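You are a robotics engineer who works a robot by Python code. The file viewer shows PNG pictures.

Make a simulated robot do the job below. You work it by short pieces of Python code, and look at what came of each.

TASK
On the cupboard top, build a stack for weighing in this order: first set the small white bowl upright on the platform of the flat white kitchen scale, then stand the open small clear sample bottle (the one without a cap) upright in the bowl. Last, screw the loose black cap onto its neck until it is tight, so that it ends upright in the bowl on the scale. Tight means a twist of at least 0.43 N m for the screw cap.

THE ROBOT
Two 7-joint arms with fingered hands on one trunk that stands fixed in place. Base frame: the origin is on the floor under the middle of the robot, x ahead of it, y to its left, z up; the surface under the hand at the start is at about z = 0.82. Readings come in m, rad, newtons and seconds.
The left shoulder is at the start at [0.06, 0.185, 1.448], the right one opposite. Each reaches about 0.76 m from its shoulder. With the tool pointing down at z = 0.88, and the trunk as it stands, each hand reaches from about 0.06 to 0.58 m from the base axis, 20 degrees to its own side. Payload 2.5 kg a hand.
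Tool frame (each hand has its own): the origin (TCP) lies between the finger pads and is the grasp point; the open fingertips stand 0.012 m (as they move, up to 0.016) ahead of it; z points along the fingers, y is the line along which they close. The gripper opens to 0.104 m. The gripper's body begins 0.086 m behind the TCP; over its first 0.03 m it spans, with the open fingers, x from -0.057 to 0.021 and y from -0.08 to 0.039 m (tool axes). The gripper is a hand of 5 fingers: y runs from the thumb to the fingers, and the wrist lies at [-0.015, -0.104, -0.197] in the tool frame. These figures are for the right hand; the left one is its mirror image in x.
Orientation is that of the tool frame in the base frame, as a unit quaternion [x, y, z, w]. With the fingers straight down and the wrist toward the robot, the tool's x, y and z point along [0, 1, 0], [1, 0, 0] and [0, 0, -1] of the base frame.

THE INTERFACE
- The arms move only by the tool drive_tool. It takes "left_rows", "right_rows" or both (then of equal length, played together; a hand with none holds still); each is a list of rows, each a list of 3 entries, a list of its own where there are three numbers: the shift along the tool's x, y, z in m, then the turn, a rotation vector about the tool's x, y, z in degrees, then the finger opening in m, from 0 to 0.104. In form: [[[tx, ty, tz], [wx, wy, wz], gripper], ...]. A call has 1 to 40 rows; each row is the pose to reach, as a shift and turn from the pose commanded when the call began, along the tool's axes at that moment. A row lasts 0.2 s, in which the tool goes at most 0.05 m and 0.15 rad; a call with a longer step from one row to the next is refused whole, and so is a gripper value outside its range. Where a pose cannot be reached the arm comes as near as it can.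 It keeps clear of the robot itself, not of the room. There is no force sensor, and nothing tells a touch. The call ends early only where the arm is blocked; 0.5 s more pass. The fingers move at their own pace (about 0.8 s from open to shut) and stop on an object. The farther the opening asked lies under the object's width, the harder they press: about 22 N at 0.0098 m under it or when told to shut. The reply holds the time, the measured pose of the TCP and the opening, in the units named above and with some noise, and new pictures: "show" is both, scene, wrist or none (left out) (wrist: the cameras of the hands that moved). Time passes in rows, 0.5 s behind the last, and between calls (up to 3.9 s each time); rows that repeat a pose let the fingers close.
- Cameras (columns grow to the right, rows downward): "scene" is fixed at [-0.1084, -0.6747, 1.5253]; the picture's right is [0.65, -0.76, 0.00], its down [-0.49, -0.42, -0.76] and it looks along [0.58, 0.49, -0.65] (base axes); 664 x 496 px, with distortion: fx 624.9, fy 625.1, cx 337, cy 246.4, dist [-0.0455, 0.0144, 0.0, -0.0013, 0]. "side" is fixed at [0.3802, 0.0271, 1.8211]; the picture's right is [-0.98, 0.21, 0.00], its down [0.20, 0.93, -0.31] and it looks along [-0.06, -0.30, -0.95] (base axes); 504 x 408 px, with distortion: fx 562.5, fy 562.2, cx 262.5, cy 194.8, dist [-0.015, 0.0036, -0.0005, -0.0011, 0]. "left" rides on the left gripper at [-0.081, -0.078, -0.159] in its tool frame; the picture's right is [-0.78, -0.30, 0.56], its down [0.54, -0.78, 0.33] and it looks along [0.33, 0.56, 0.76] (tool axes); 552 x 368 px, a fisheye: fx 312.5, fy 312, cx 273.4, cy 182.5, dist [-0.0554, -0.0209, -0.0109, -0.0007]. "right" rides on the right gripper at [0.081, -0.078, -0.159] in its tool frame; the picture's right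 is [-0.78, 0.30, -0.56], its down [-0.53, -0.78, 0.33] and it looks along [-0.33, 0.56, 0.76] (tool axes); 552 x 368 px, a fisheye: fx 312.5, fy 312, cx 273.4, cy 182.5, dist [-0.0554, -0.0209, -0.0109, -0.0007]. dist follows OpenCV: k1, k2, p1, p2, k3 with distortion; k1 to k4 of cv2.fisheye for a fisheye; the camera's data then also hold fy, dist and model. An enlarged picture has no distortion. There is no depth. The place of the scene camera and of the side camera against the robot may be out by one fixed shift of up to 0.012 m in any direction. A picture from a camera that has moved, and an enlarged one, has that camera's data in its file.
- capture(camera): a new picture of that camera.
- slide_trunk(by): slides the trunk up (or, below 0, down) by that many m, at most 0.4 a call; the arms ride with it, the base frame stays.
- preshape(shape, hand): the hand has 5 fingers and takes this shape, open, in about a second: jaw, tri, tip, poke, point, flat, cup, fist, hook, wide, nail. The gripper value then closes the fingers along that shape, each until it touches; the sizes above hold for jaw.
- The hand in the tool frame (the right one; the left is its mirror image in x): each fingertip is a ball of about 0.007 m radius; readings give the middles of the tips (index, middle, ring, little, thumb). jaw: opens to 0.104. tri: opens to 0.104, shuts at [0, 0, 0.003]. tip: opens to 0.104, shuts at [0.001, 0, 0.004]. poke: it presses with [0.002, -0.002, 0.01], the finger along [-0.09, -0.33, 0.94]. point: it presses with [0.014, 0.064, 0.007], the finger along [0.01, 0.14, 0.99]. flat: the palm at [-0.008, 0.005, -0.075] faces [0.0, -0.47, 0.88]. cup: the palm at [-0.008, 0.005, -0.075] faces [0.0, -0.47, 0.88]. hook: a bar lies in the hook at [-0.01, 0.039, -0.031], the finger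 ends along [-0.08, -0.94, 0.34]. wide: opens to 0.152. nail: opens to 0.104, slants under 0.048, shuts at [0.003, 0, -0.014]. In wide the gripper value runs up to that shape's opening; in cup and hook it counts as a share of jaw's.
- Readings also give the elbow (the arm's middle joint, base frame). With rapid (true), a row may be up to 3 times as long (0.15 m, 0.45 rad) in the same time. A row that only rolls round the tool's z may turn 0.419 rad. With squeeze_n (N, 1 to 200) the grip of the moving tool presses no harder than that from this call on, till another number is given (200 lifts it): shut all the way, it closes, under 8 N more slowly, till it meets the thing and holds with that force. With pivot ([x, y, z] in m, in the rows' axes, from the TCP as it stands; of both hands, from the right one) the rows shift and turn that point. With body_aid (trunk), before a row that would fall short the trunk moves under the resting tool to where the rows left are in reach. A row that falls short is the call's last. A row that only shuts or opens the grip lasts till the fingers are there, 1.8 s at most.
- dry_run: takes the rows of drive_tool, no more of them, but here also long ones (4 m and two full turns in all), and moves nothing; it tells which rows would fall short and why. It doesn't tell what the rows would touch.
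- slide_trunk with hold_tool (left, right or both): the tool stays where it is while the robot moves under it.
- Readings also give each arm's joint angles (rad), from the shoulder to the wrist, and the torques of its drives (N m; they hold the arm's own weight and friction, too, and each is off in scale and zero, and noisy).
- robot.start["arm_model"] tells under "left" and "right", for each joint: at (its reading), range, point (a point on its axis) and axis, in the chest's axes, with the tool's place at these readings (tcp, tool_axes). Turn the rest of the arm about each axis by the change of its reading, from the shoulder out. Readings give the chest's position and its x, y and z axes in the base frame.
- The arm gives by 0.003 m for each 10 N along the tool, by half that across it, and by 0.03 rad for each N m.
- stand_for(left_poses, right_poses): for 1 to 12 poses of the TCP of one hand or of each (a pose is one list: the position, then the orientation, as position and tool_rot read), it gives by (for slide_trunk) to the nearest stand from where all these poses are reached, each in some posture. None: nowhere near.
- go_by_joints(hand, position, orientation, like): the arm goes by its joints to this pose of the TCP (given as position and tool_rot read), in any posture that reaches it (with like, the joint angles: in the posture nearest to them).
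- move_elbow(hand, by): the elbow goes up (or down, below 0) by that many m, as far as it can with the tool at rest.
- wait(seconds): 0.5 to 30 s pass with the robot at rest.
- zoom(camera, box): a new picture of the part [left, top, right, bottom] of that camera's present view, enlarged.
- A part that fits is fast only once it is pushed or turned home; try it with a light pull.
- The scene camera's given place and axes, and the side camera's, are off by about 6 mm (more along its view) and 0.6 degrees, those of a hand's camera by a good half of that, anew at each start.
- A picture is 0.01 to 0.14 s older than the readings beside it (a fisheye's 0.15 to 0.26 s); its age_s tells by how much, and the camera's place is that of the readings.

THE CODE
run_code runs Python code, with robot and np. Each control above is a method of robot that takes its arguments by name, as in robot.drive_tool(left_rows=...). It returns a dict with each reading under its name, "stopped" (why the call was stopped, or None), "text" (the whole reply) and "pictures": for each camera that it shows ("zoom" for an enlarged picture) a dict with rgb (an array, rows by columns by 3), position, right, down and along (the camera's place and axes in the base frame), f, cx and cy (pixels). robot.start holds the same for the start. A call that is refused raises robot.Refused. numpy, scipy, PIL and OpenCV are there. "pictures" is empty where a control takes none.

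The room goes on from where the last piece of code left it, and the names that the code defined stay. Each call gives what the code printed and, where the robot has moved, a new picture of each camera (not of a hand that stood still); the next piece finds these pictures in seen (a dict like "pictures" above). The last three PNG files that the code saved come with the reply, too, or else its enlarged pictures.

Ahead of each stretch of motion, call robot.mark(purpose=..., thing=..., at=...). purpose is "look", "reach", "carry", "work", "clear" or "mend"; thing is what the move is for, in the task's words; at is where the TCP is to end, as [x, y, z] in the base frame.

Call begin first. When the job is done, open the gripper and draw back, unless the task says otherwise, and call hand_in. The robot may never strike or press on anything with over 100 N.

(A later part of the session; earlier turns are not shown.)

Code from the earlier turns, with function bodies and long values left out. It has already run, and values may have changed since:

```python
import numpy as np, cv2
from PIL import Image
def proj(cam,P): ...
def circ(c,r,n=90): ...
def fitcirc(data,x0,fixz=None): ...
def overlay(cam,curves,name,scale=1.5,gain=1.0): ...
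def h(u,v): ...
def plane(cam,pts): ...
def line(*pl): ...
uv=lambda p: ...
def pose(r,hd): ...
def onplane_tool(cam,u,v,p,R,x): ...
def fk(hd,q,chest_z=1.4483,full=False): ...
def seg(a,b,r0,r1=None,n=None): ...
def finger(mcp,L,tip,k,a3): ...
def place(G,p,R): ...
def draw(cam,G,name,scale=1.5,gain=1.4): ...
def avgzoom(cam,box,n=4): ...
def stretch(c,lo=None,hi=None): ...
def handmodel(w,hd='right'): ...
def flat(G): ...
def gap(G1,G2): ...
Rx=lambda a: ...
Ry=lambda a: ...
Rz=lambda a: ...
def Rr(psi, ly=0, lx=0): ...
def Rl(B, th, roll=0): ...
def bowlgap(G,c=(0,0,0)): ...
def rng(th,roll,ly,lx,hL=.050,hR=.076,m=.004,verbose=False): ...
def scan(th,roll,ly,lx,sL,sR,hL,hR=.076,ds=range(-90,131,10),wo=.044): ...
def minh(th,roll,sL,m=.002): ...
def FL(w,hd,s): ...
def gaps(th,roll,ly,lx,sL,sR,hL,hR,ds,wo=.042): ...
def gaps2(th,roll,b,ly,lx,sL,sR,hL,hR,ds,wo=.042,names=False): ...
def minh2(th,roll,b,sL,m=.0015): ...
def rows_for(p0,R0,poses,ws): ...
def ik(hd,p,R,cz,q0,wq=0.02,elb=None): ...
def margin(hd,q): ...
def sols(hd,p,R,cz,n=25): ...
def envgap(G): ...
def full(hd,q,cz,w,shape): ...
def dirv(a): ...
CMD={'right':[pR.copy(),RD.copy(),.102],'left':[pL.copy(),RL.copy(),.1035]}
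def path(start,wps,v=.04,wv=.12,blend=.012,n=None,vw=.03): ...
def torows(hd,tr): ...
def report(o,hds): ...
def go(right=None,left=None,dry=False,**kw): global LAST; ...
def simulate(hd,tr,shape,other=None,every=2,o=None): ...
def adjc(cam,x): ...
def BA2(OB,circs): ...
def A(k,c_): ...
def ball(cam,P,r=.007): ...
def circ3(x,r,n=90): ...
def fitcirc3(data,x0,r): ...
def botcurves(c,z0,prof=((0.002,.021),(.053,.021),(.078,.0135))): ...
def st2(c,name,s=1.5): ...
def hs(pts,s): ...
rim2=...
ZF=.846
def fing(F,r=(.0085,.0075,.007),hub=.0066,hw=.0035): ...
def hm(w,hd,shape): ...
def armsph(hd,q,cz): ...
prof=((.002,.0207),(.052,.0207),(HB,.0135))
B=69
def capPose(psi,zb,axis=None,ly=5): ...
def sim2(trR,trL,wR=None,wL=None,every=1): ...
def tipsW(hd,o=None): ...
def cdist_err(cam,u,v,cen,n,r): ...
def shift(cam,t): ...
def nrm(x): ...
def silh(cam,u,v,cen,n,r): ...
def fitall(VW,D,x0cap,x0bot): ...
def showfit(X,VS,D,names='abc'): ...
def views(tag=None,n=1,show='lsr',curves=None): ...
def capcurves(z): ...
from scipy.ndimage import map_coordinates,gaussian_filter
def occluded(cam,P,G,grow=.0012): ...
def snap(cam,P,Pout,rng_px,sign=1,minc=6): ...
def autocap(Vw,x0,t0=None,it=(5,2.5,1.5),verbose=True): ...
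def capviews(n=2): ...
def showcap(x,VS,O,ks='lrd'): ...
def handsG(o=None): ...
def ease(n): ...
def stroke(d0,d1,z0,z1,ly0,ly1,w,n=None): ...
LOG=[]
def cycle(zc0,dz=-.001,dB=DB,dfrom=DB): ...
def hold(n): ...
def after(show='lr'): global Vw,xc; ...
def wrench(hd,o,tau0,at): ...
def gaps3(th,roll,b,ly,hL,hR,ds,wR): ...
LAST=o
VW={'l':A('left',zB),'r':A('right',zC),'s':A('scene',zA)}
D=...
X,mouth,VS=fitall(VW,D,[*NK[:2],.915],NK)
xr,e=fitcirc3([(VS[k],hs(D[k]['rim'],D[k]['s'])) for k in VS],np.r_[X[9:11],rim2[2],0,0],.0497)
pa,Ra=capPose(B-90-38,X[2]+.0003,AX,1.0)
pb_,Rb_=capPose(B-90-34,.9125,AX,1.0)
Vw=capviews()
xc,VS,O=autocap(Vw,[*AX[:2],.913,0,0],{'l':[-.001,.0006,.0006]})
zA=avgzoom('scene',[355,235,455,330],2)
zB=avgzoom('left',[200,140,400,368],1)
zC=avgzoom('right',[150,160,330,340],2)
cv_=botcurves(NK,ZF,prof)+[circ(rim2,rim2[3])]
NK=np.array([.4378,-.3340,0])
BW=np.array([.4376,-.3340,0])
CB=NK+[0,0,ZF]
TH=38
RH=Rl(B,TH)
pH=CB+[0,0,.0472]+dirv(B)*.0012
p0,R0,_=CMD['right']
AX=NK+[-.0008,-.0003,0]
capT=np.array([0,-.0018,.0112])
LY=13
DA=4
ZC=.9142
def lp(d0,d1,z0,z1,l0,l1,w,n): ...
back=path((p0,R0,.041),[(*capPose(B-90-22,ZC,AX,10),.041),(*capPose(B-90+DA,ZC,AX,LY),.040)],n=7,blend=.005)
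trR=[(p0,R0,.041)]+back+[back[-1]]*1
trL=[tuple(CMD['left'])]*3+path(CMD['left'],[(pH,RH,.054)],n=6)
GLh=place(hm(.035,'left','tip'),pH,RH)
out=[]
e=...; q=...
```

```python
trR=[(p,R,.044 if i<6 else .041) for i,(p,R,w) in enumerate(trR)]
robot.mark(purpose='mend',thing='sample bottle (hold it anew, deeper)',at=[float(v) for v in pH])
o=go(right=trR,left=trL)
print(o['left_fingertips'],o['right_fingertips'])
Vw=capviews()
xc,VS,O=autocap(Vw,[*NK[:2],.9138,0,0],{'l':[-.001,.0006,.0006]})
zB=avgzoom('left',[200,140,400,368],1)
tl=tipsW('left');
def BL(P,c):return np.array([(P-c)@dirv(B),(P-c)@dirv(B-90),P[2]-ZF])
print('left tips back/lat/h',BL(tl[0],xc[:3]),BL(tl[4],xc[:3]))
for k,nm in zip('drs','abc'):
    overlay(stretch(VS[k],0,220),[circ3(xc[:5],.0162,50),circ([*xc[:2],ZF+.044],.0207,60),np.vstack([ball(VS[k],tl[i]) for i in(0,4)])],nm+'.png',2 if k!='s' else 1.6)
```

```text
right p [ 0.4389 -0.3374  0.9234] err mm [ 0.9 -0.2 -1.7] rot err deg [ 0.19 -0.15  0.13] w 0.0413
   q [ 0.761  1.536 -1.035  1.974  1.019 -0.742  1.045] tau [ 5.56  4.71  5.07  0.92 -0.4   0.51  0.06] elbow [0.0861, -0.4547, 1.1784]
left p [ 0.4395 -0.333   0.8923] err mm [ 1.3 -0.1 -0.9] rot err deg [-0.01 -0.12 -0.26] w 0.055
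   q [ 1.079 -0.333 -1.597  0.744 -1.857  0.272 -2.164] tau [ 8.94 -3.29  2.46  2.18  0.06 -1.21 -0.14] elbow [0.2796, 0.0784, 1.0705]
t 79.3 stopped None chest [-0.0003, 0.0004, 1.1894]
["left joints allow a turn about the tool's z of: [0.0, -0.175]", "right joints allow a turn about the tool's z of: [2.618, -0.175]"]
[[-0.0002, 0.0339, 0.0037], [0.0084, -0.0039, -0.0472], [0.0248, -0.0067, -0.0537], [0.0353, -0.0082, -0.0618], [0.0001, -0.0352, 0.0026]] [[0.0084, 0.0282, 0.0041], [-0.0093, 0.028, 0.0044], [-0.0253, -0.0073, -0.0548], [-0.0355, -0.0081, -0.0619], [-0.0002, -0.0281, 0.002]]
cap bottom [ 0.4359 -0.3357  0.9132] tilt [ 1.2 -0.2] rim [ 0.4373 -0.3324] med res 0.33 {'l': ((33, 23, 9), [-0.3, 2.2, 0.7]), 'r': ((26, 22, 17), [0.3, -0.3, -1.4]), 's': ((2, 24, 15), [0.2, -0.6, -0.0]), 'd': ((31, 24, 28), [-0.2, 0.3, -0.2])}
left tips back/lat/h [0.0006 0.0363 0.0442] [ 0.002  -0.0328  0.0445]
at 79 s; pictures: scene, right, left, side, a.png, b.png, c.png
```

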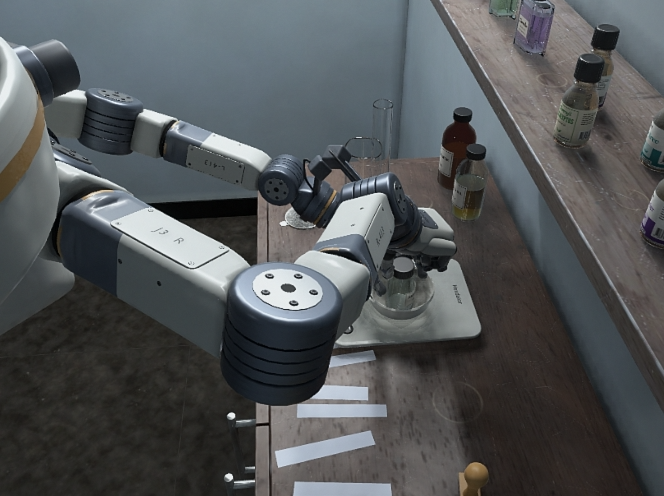

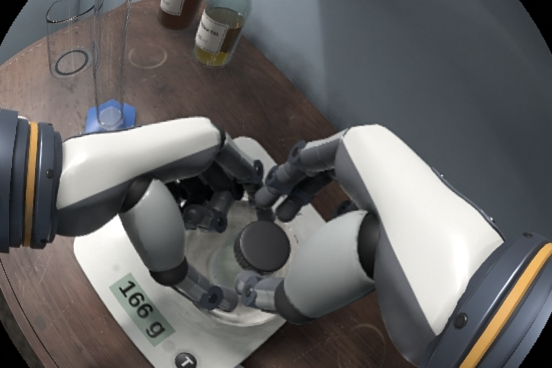

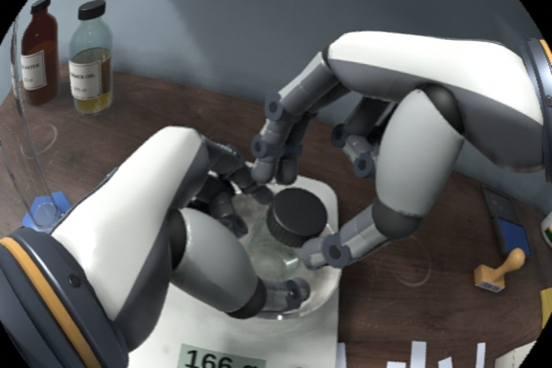

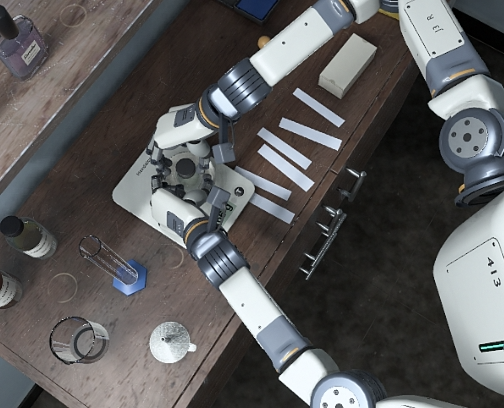

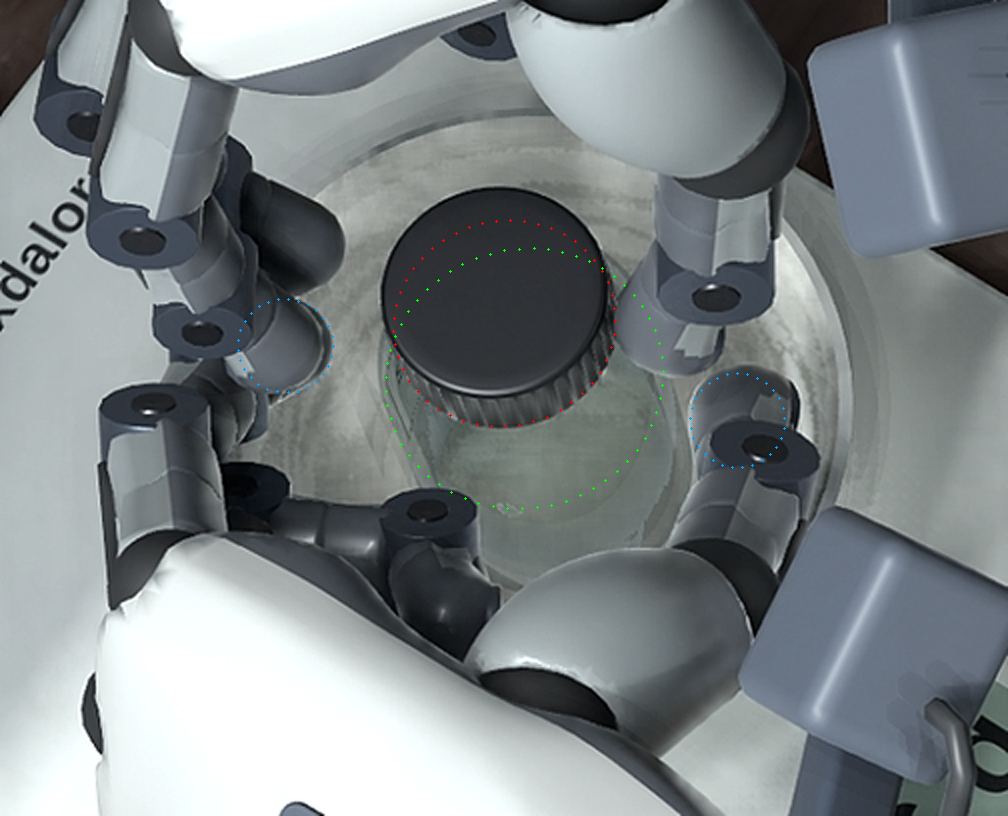

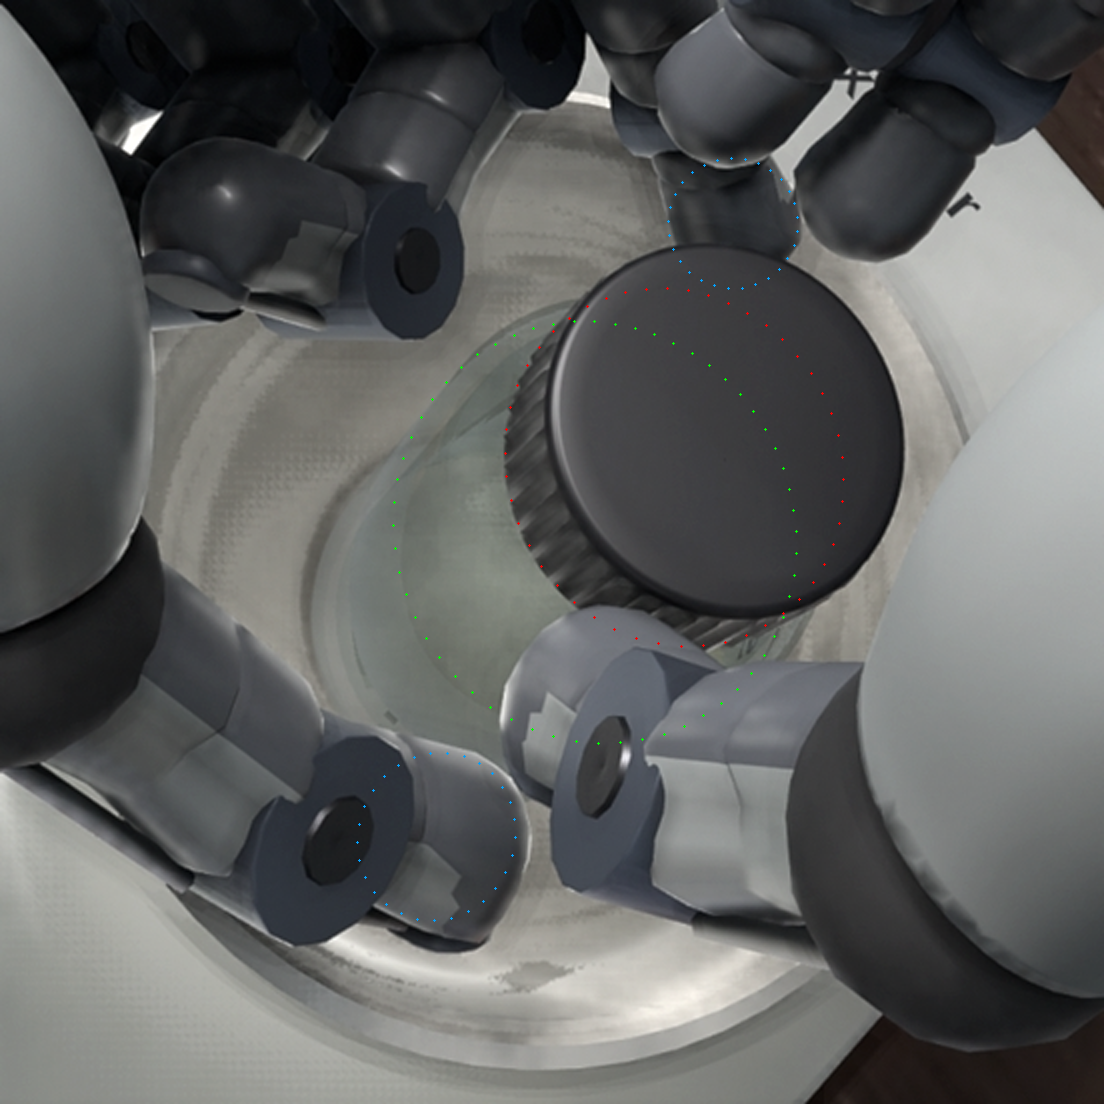

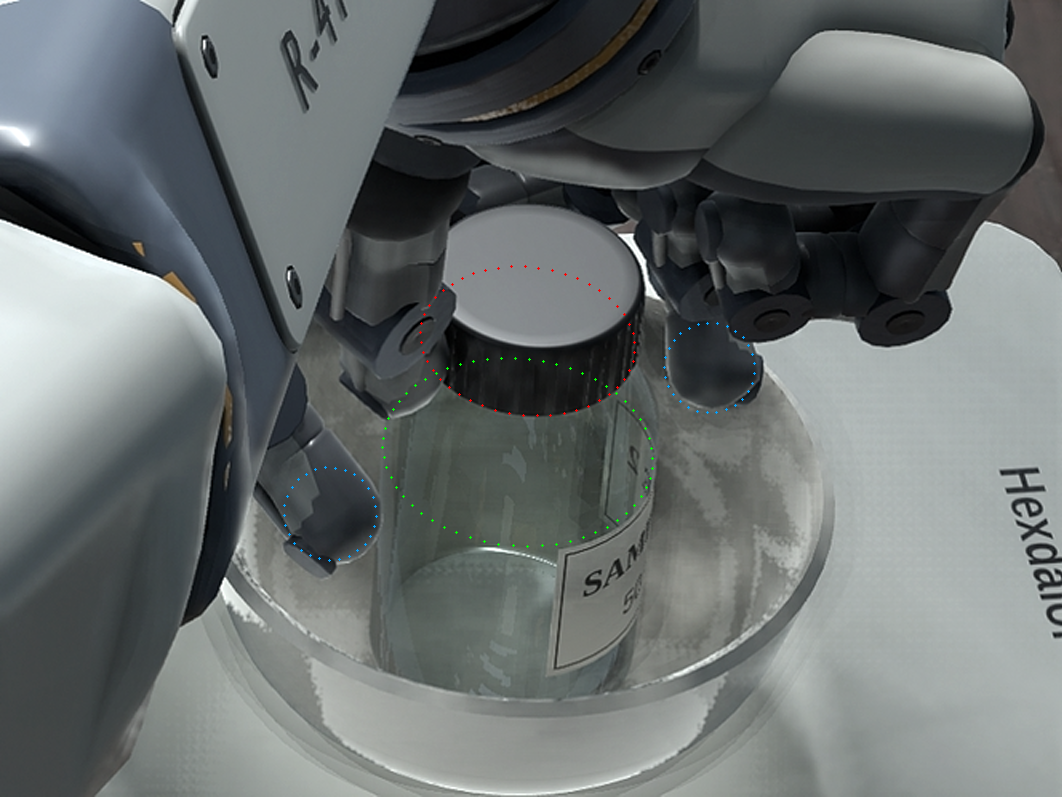

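```python
pH=pH-dirv(B)*.0025+[0,0,.0003]
robot.mark(purpose='work',thing='sample bottle (hold it for the cap)',at=[float(v) for v in pH])
o=go(left=[(pH,RH,.05),(pH,RH,.046),(pH,RH,0.0),(pH,RH,0.0)],squeeze_n=200)
print(o['left_fingertips'])
Vw=capviews()
xc,VS,O=autocap(Vw,xc[:5],{'l':[-.001,.001,.0006]})
tl=tipsW('left');cen=xc[:3]+nrm(xc[3:5])*(ZF+.044-xc[2])
print('left tips back/lat/h',BL(tl[0],cen),BL(tl[4],cen))
zB=avgzoom('left',[160,140,390,368],1)
overlay(stretch(zB,0,220),[],'c.png',1.6)
for k,nm in zip('ds','ab'):
    overlay(stretch(VS[k],0,220),[circ3(xc[:5],.0162,50),circ(cen,.0207,60),np.vstack([ball(VS[k],tl[i]) for i in(0,4)])],nm+'.png',2 if k!='s' else 1.6)
```

```text
left p [ 0.4387 -0.3344  0.8931] err mm [ 1.4  0.8 -0.4] rot err deg [-0.14 -0.02 -0.1 ] w 0.0358
   q [ 1.08  -0.339 -1.597  0.74  -1.862  0.274 -2.155] tau [ 9.54 -3.69  2.63  2.29  0.09 -1.11 -0.1 ] elbow [0.2779, 0.0783, 1.0706]
t 81.0 stopped None chest [-0.0003, 0.0005, 1.1894]
["left joints allow a turn about the tool's z of: [0.0, -0.175]"]
[[-0.0021, 0.0243, 0.0045], [0.0093, -0.0038, -0.054], [0.0254, -0.0068, -0.0616], [0.0367, -0.0069, -0.0681], [0.0009, -0.0252, 0.0026]]
cap bottom [ 0.4362 -0.3358  0.9141] tilt [ 0.6 -0.3] rim [ 0.4372 -0.3325] med res 0.36 {'l': ((32, 24, 6), [-1.8, 0.9, 1.9]), 'r': ((27, 23, 17), [0.0, -0.4, -1.5]), 's': ((0, 24, 11), [0.5, -0.5, 0.2]), 'd': ((30, 27, 27), [-0.3, 0.4, -0.2])}
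left tips back/lat/h [-0.0029  0.0261  0.046 ] [ 0.0005 -0.0234  0.0448]
at 81 s; pictures: scene, left, side, c.png, a.png, b.png
```

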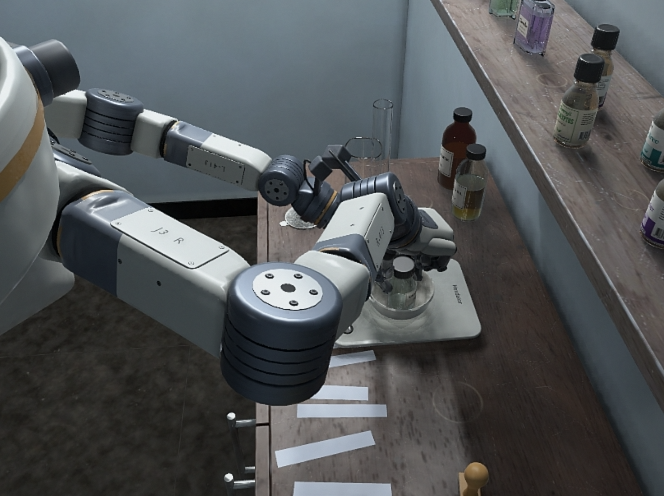

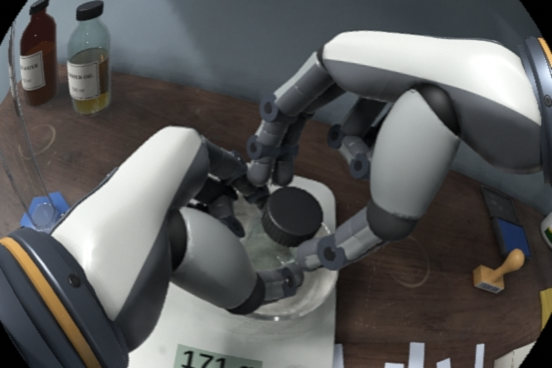

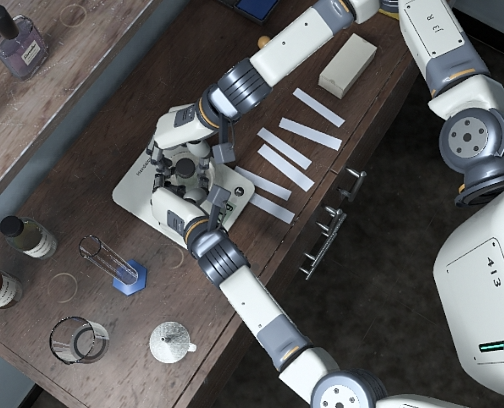

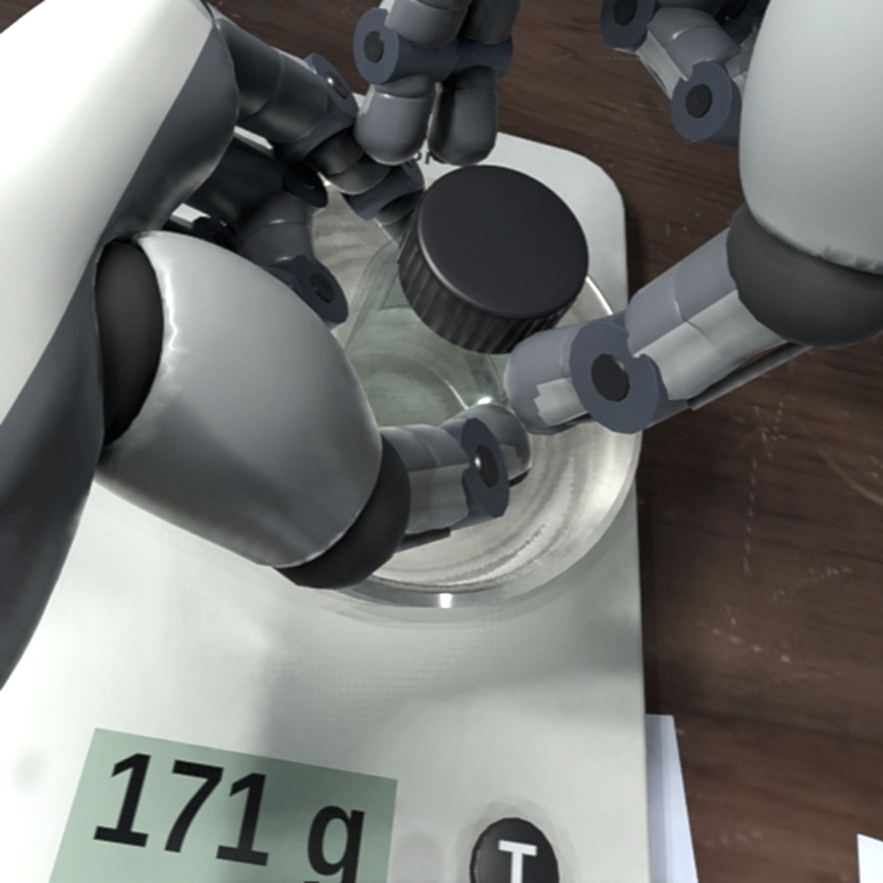

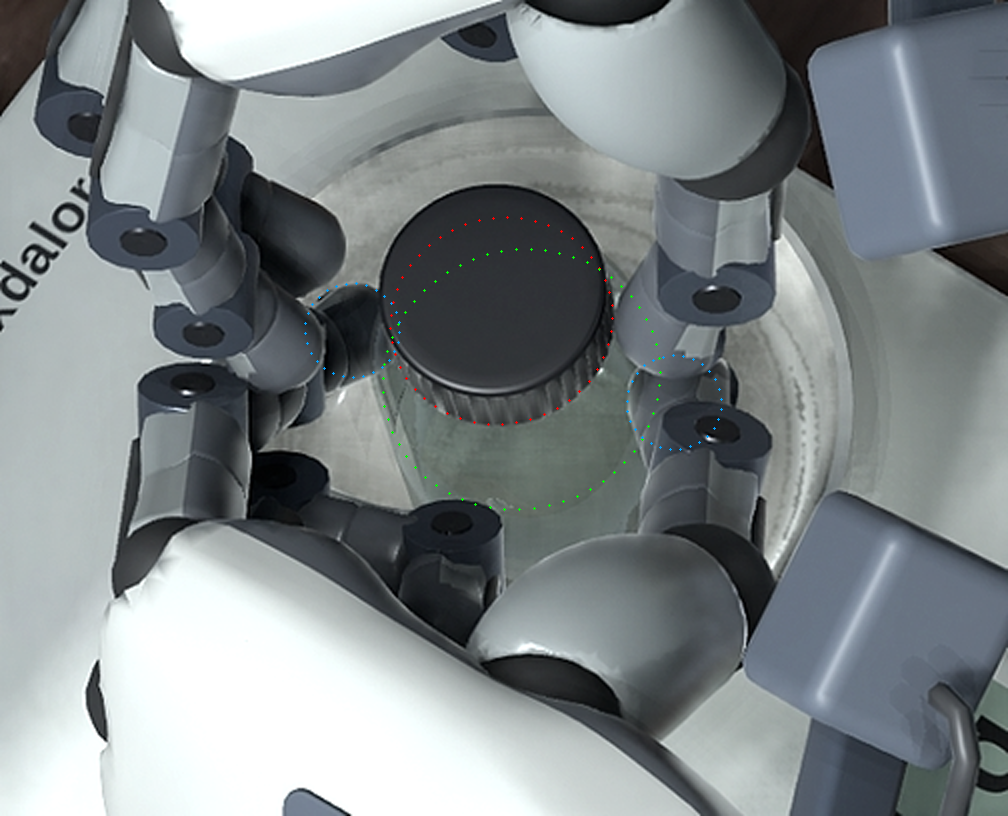

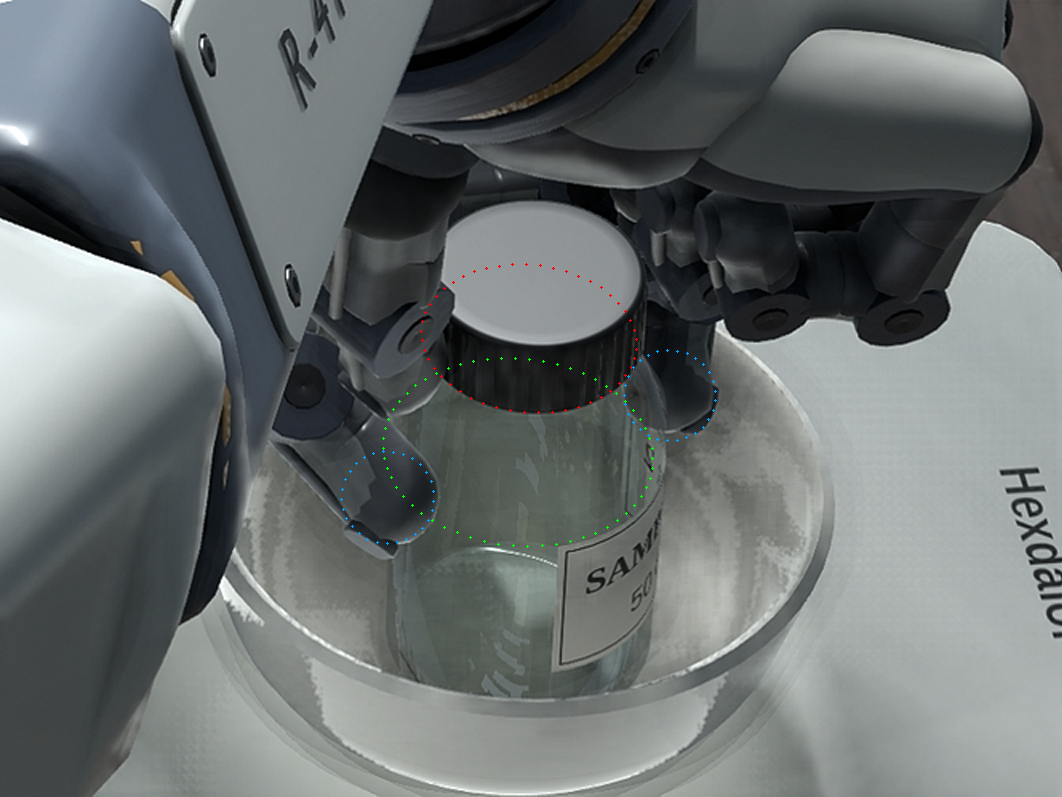

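```python
AX=np.array([.4354,-.3356,0]);capT=np.array([0,-.0022,.0112]);ZC=.9150
pA,RA=capPose(B-90+DA,ZC,AX,LY)
robot.mark(purpose='work',thing='black cap',at=[float(v) for v in capPose(B-90-30,ZC-.003,AX,LY)[0]])
T=[]
def rec(d,o,show='slr'):
    global xc
    Vw=capviews(1);Vw['L']=avgzoom('left',[160,140,390,368],1)
    full_={k:robot.capture(camera=k)['pictures'][k] for k in('right','left')}
    T.append(dict(d=d,o=o,V=Vw,full=full_,cmd=[x.copy() if hasattr(x,'copy') else x for x in CMD['right']]))
    print('R tips',o['right_fingertips'][:2],o['right_fingertips'][4],'L tips',o['left_fingertips'][0],o['left_fingertips'][4],'Lp',o['left_position'],'Ltau',o['left_joint torques'])
    overlay(stretch(Vw['s'],0,200),[],'a.png',1.4);overlay(stretch(Vw['L'],0,220),[],'b.png',1.5);overlay(stretch(Vw['r'],0,200),[],'c.png',1.5)
o=go(right=[(pA,RA,.04),(pA,RA,0.0),(pA-[0,0,.0015],RA,0.0),(pA-[0,0,.003],RA,0.0)],squeeze_n=200);ZC-=.003
rec(DA,o)
```

```text
right p [ 0.4375 -0.3382  0.9217] err mm [ 0.7  0.5 -1.2] rot err deg [ 0.1  -0.22  0.12] w 0.0254
   q [ 0.756  1.541 -1.038  1.974  1.014 -0.733  1.049] tau [ 4.46  3.99  4.04  1.36 -0.07  0.32 -0.01] elbow [0.0868, -0.4527, 1.1778]
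t 82.7 stopped None chest [-0.0004, 0.0006, 1.1895]
["right joints allow a turn about the tool's z of: [2.618, -0.175]"]
R tips [[0.0089, 0.0169, 0.0037], [-0.0092, 0.0172, 0.003]] [0.0001, -0.0225, 0.0031] L tips [-0.0021, 0.0243, 0.0045] [-0.0003, -0.0244, 0.0029] Lp [0.438, -0.333, 0.8914] Ltau [9.99, -4.33, 2.7, 2.59, 0.07, -1.32, 0.0]
at 83 s; pictures: scene, right, side, a.png, b.png, c.png
```

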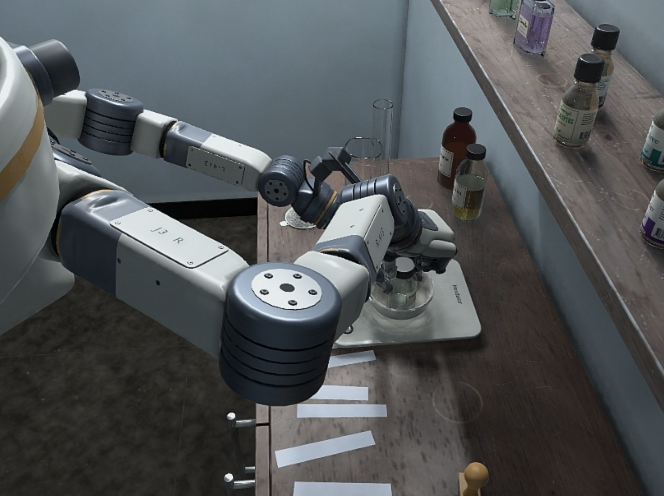

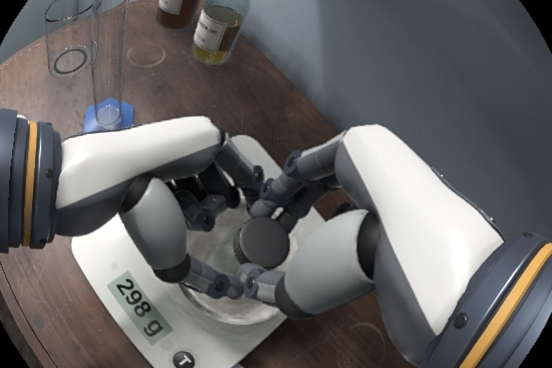

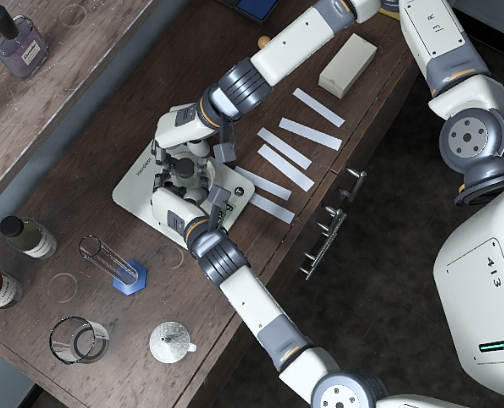

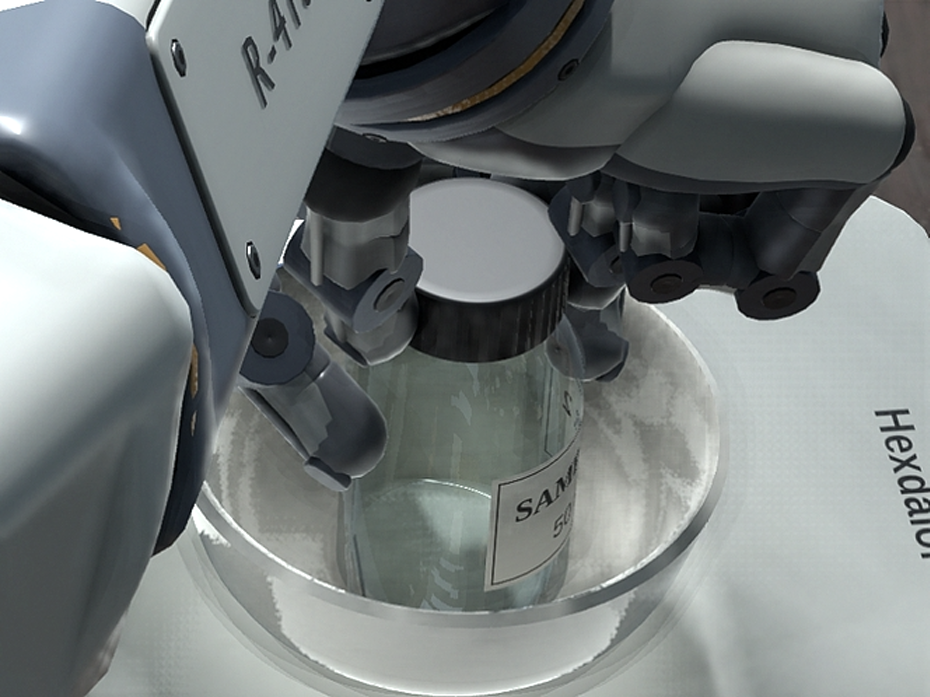

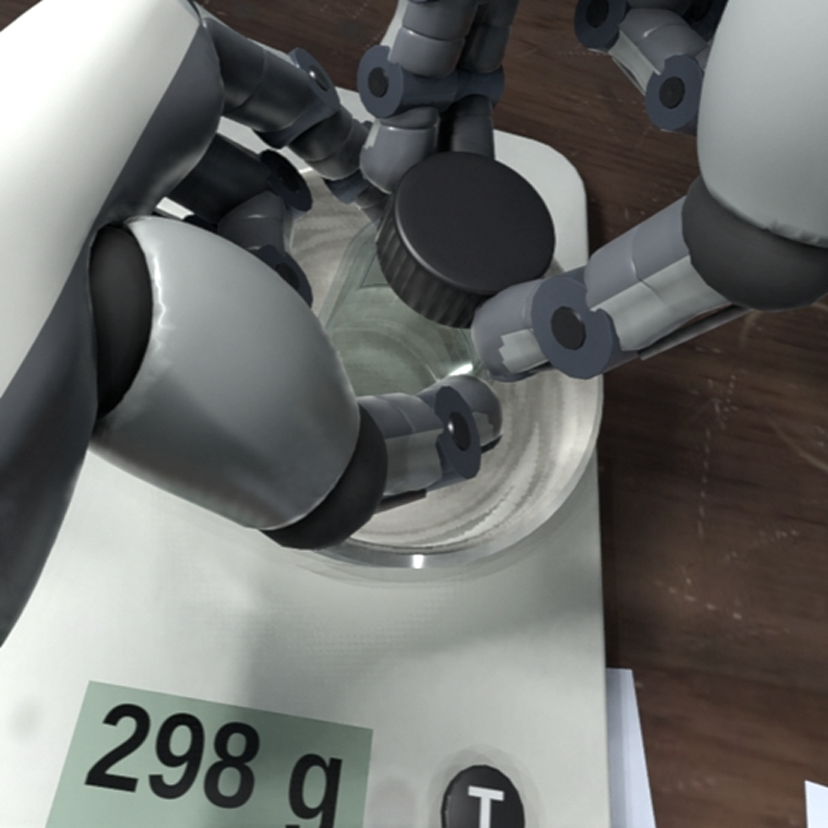

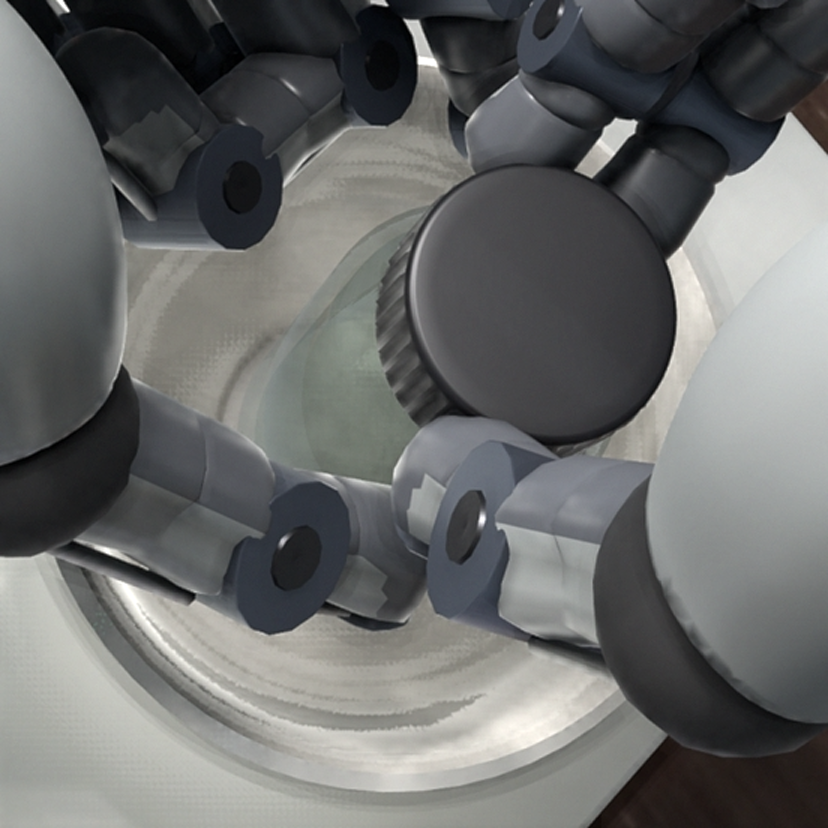

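```python
pH=pH-[0,0,.001]
tr=stroke(DA,DA-14,ZC-.0015,ZC-.0025,LY,LY,0.0,n=4);ZC-=.0025;DN=DA-14
o=go(right=tr,left=[(pH,RH,0.0)]*4)
rec(DN,o)
```

```text
right p [ 0.4379 -0.3361  0.9226] err mm [1.9 2.8 2.2] rot err deg [-0.05 -0.64  0.41] w 0.0248
   q [ 0.745  1.501 -1.028  2.058  0.782 -0.927  1.44 ] tau [ 2.97  5.07  2.35  0.24 -0.31 -0.33  0.04] elbow [0.0935, -0.4528, 1.1702]
left p [ 0.4366 -0.3344  0.8921] err mm [-0.7  0.8 -0.4] rot err deg [-0.08 -0.1  -0.43] w 0.0351
   q [ 1.075 -0.339 -1.597  0.737 -1.848  0.272 -2.176] tau [ 9.77 -2.89  2.66  2.08  0.16 -1.08 -0.01] elbow [0.2778, 0.0742, 1.0699]
t 84.0 stopped None chest [-0.0007, 0.0007, 1.1894]
["left joints allow a turn about the tool's z of: [0.0, -0.175]", "right joints allow a turn about the tool's z of: [2.094, -0.524]"]
R tips [[0.0083, 0.0172, 0.0033], [-0.0098, 0.0188, 0.0042]] [-0.0037, -0.0223, 0.0014] L tips [-0.0032, 0.0249, 0.0038] [-0.0016, -0.0255, 0.0026] Lp [0.4366, -0.3344, 0.8921] Ltau [9.77, -2.89, 2.66, 2.08, 0.16, -1.08, -0.01]
at 84 s; pictures: scene, right, side, a.png, b.png, c.png
```

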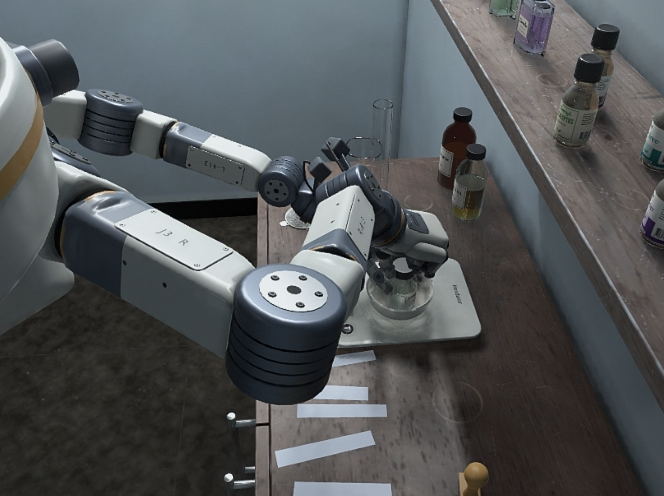

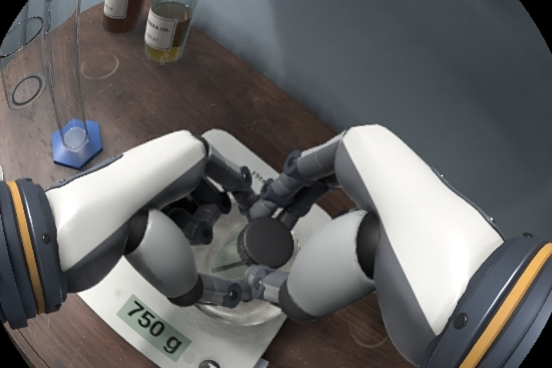

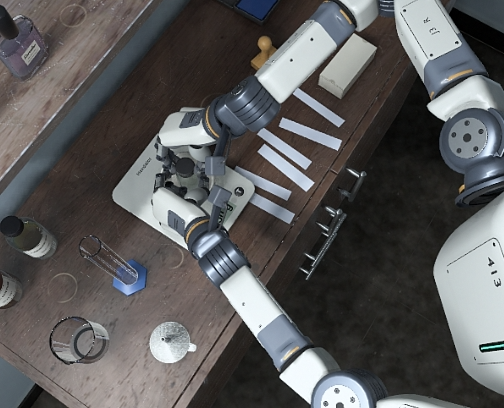

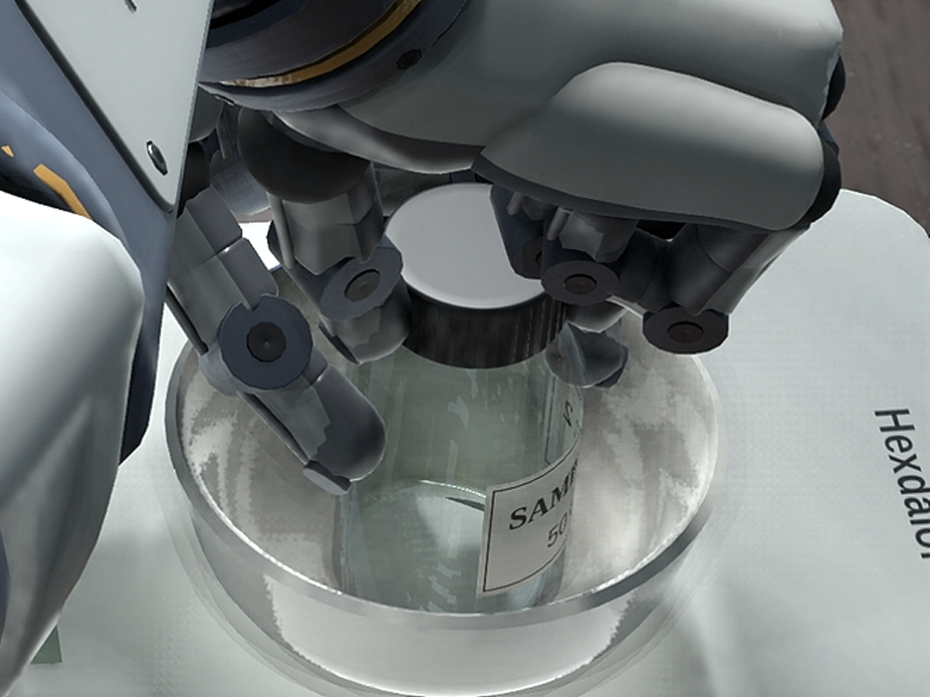

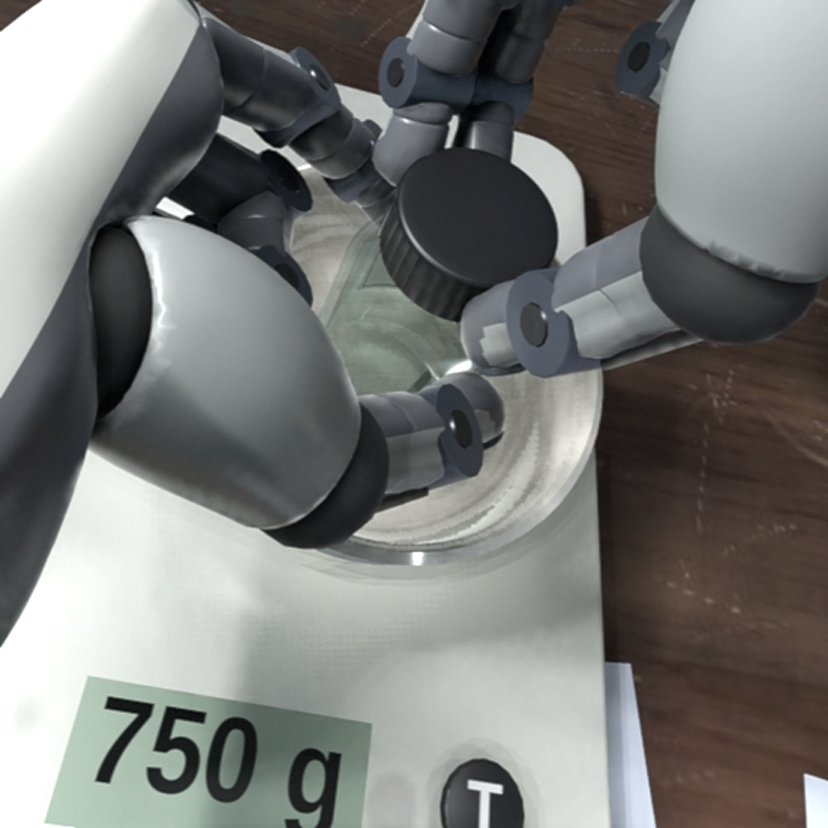

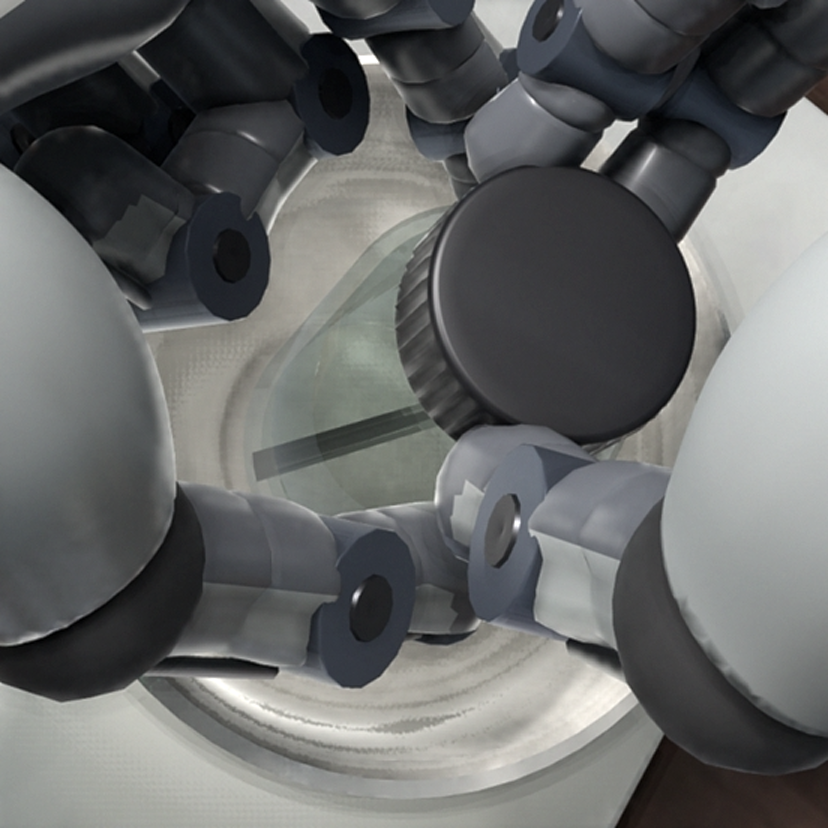

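```python
GD=[([0.358,1.95,-1.005,2.194,0.784,-0.346,1.023],[3.49,6.34,3.84,0.13,-0.22,0.41,0.02]),([0.36,1.95,-1.005,2.194,0.784,-0.346,1.023],[3.78,6.33,3.93,0.12,-0.2,0.35,0.0]),
([0.703,1.751,-1.292,2.423,0.25,-1.204,1.895],[3.45,4.74,3.77,0.98,-0.76,-0.23,-0.06]),([0.71,1.752,-1.297,2.421,0.253,-1.203,1.89],[3.03,4.49,3.48,0.77,-0.88,-0.24,0.07]),
([0.717,1.356,-1.173,1.473,0.433,-0.712,1.464],[6.29,5.56,4.85,0.7,-0.68,0.,0.04]),([0.637,1.229,-1.335,2.26,-0.133,-1.496,1.866],[5.57,3.72,3.83,2.48,-0.96,-0.29,0.]),
([0.864,0.902,-1.222,2.265,0.473,-1.515,1.346],[7.81,2.07,4.36,2.46,-0.65,0.21,-0.02]),([0.866,0.902,-1.222,2.267,0.473,-1.515,1.346],[7.61,1.32,4.18,2.4,-0.61,0.1,0.]),
([0.826,1.415,-1.012,2.016,0.89,-1.016,0.93],[6.62,3.93,5.3,1.11,-0.51,0.45,0.01]),([0.812,1.412,-1.019,2.011,0.873,-0.998,0.939],[6.31,3.71,4.69,0.89,-0.49,0.28,0.03]),([0.812,1.41,-1.019,2.009,0.873,-0.998,0.939],[6.55,4.12,5.04,1.2,-0.49,0.4,0.]),
([0.642,1.278,-1.215,2.149,0.641,-0.705,0.822],[5.,3.79,4.,1.78,-0.36,0.35,0.03]),([0.642,1.279,-1.215,2.149,0.641,-0.707,0.824],[5.44,3.52,4.,1.9,-0.35,0.52,0.02]),
([0.867,1.504,-1.007,1.923,1.297,-0.824,0.449],[6.08,4.39,5.19,0.59,-0.15,0.71,0.03]),([0.829,1.492,-1.025,1.845,1.412,-0.754,0.36],[6.29,5.06,5.3,0.48,-0.15,0.78,-0.02]),
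([0.827,1.482,-1.028,1.934,1.171,-0.803,0.52],[6.45,4.8,5.37,0.7,-0.19,0.66,-0.03]),([0.827,1.482,-1.028,1.934,1.173,-0.801,0.52],[6.51,4.33,5.26,0.67,-0.23,0.63,-0.03]),
([0.939,1.084,-1.051,1.958,0.66,-1.801,1.841],[7.49,2.93,4.55,1.03,-0.85,-0.07,0.]),([0.937,1.084,-1.051,1.957,0.658,-1.801,1.843],[8.1,3.38,4.53,1.51,-0.75,-0.15,0.03]),
([0.761,1.536,-1.035,1.974,1.019,-0.742,1.045],[5.56,4.71,5.07,0.92,-0.4,0.51,0.06])]
def greg(q):
    p,R,pts,ax=fk('right',q,1.19,True);g=np.array([0,0,9.81]);cols=[]
    def col(P,nj):return [np.cross(ax[j],P-pts[j])@g if j<nj else 0 for j in range(7)]
    cols+=[col(pts[3],3),col(pts[5],5),col(pts[6],7)]
    for k in range(3):cols.append(np.array(col(pts[6]+R[:,k],7))-np.array(cols[2]))
    return np.c_[np.array(cols).T,np.eye(7)]
sgj=np.array([.35,.4,.25,.2,.08,.09,.035])
Am=np.vstack([greg(q)/sgj[:,None] for q,t in GD]);bm=np.concatenate([np.array(t)/sgj for q,t in GD])
th_=np.linalg.lstsq(Am,bm,rcond=None)[0];print(th_.round(3),'res',((Am@th_-bm).reshape(-1,7)*sgj).std(0).round(3))
def twist(o,Fz=None):
    q=o['right_joint angles'];p,R,pts,ax=fk('right',q,1.19,True);at=p+R@[0,-.002,.004]
    J=np.hstack([np.cross(ax,at-pts),ax]);dt=np.array(o['right_joint torques'])-greg(q)@th_
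    Aw=np.vstack([J/sgj[:,None],np.eye(6)[3:5]/.05]);bw=np.r_[dt/sgj,0,0]
    w=np.linalg.lstsq(Aw,bw,rcond=None)[0];sd=np.sqrt(np.diag(np.linalg.inv(Aw.T@Aw)))
    print('F',w[:3].round(1),'Ftool',(R.T@w[:3]).round(1),'tilt',w[3:5].round(2),'twist CW %.2f +- %.2f'%(-w[5],sd[5]),'dtau',dt.round(2))
    return -w[5]
for l in LOG:twist(l[0])
for t in T:twist(t['o'])
def unwrap(cam,cen,n,r,hs_,angs):
    a=np.cross([0,1.,0],n);a/=np.linalg.norm(a);b=np.cross(n,a);g=cam['rgb'].astype(float).mean(2)
    P=np.array([[cen+n*hh+r*(a*np.cos(t)+b*np.sin(t)) for t in np.radians(angs)] for hh in hs_]);u=proj(cam,P.reshape(-1,3))
    return map_coordinates(g,[u[:,1],u[:,0]],order=1).reshape(len(hs_),-1)
def analyse(t,x0):
    global LAST
    keep=LAST;LAST=t['o'];x,VS,O=autocap({k:t['V'][k] for k in'lrsd'},x0,{'l':[-.001,.001,.001]});LAST=keep;t['x']=x;t['VS']=VS;n=nrm(x[3:5])
    t['rib']=unwrap(VS['l'],x[:3],n,.0162,np.linspace(.011,.002,30),np.arange(50,130,.1))
    t['ribs']=unwrap(VS['s'],x[:3],n,.0162,np.linspace(.011,.002,30),np.arange(-180,-100,.1))
    t['lab']=unwrap(VS['s'],x[:3],n,.0208,np.linspace(-.022,-.05,60),np.arange(-180,-100,.1))
for t in T:analyse(t,xc[:5])
def strip():
    rows=[]
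    for key in('rib','ribs','lab'):
        for t in T:
            im=t[key];rows+=[np.clip((im-im.mean())/im.std()*50+128,0,255),np.zeros((3,800))]
        rows.append(np.full((10,800),255))
    Image.fromarray(np.vstack(rows).astype(np.uint8)).resize((1200,int(1.5*sum(len(r_) for r_ in rows)))).save('a.png')
strip()
```

```text
[  1.73   64.118 -62.609   0.005   2.142   2.84    0.714  -0.37    0.242   0.265  -0.072  -0.027  -0.019] res [0.314 0.321 0.157 0.224 0.057 0.071 0.031]
F [-0.9  0.2 -1.7] Ftool [-0.9 -0.5  1.6] tilt [0.01 0.02] twist CW 0.09 +- 0.05 dtau [-0.51 -0.29 -0.52 -0.38  0.41 -0.16  0.  ]
F [0.4 1.4 0.1] Ftool [ 0.8 -1.1 -0. ] tilt [ 0.01 -0.  ] twist CW -0.05 +- 0.05 dtau [ 0.12 -0.23  0.15  0.45  0.16  0.34 -0.02]
F [-1.1  2.8  0.7] Ftool [ 0.  -3.  -0.7] tilt [0.   0.01] twist CW 0.08 +- 0.05 dtau [ 0.73 -1.24 -0.28  0.62  0.51  0.17  0.02]
F [-0.2  8.6 -2.8] Ftool [ 2.5 -8.2  2.9] tilt [0.01 0.01] twist CW 0.23 +- 0.05 dtau [-0.45 -4.18 -1.02  1.85  1.6   1.13  0.14]
F [-1.   1.4 -2.3] Ftool [ 0.5 -1.4  2.4] tilt [-0.01 -0.  ] twist CW 0.01 +- 0.06 dtau [-1.25 -0.88 -1.04  0.65  0.28 -0.23 -0.02]
F [ 0.1 -0.8 -6.7] Ftool [-2.1  0.5  6.3] tilt [-0.   -0.02] twist CW 0.20 +- 0.05 dtau [-2.79  0.36 -2.6  -0.62  0.24 -0.68  0.03]
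cap bottom [ 0.4364 -0.3365  0.9144] tilt [ 0.2 -0.4] rim [ 0.4375 -0.334 ] med res 0.28 {'l': ((27, 19, 9), [-1.2, 1.7, 1.4]), 'r': ((27, 16, 20), [-0.3, -0.6, 0.6]), 's': ((0, 20, 4), [0.7, -0.2, 0.2]), 'd': ((29, 21, 20), [-0.3, 0.1, -0.1])}
cap bottom [ 0.4359 -0.3373  0.9138] tilt [ 0.7 -0.8] rim [ 0.4372 -0.3338] med res 0.33 {'l': ((31, 16, 10), [0.1, -0.1, 2.1]), 'r': ((28, 15, 12), [-0.3, -0.8, 0.0]), 's': ((1, 20, 4), [0.4, -0.2, 0.2]), 'd': ((30, 16, 7), [-0.4, 0.3, -0.2])}
at 84 s; pictures: a.png
```

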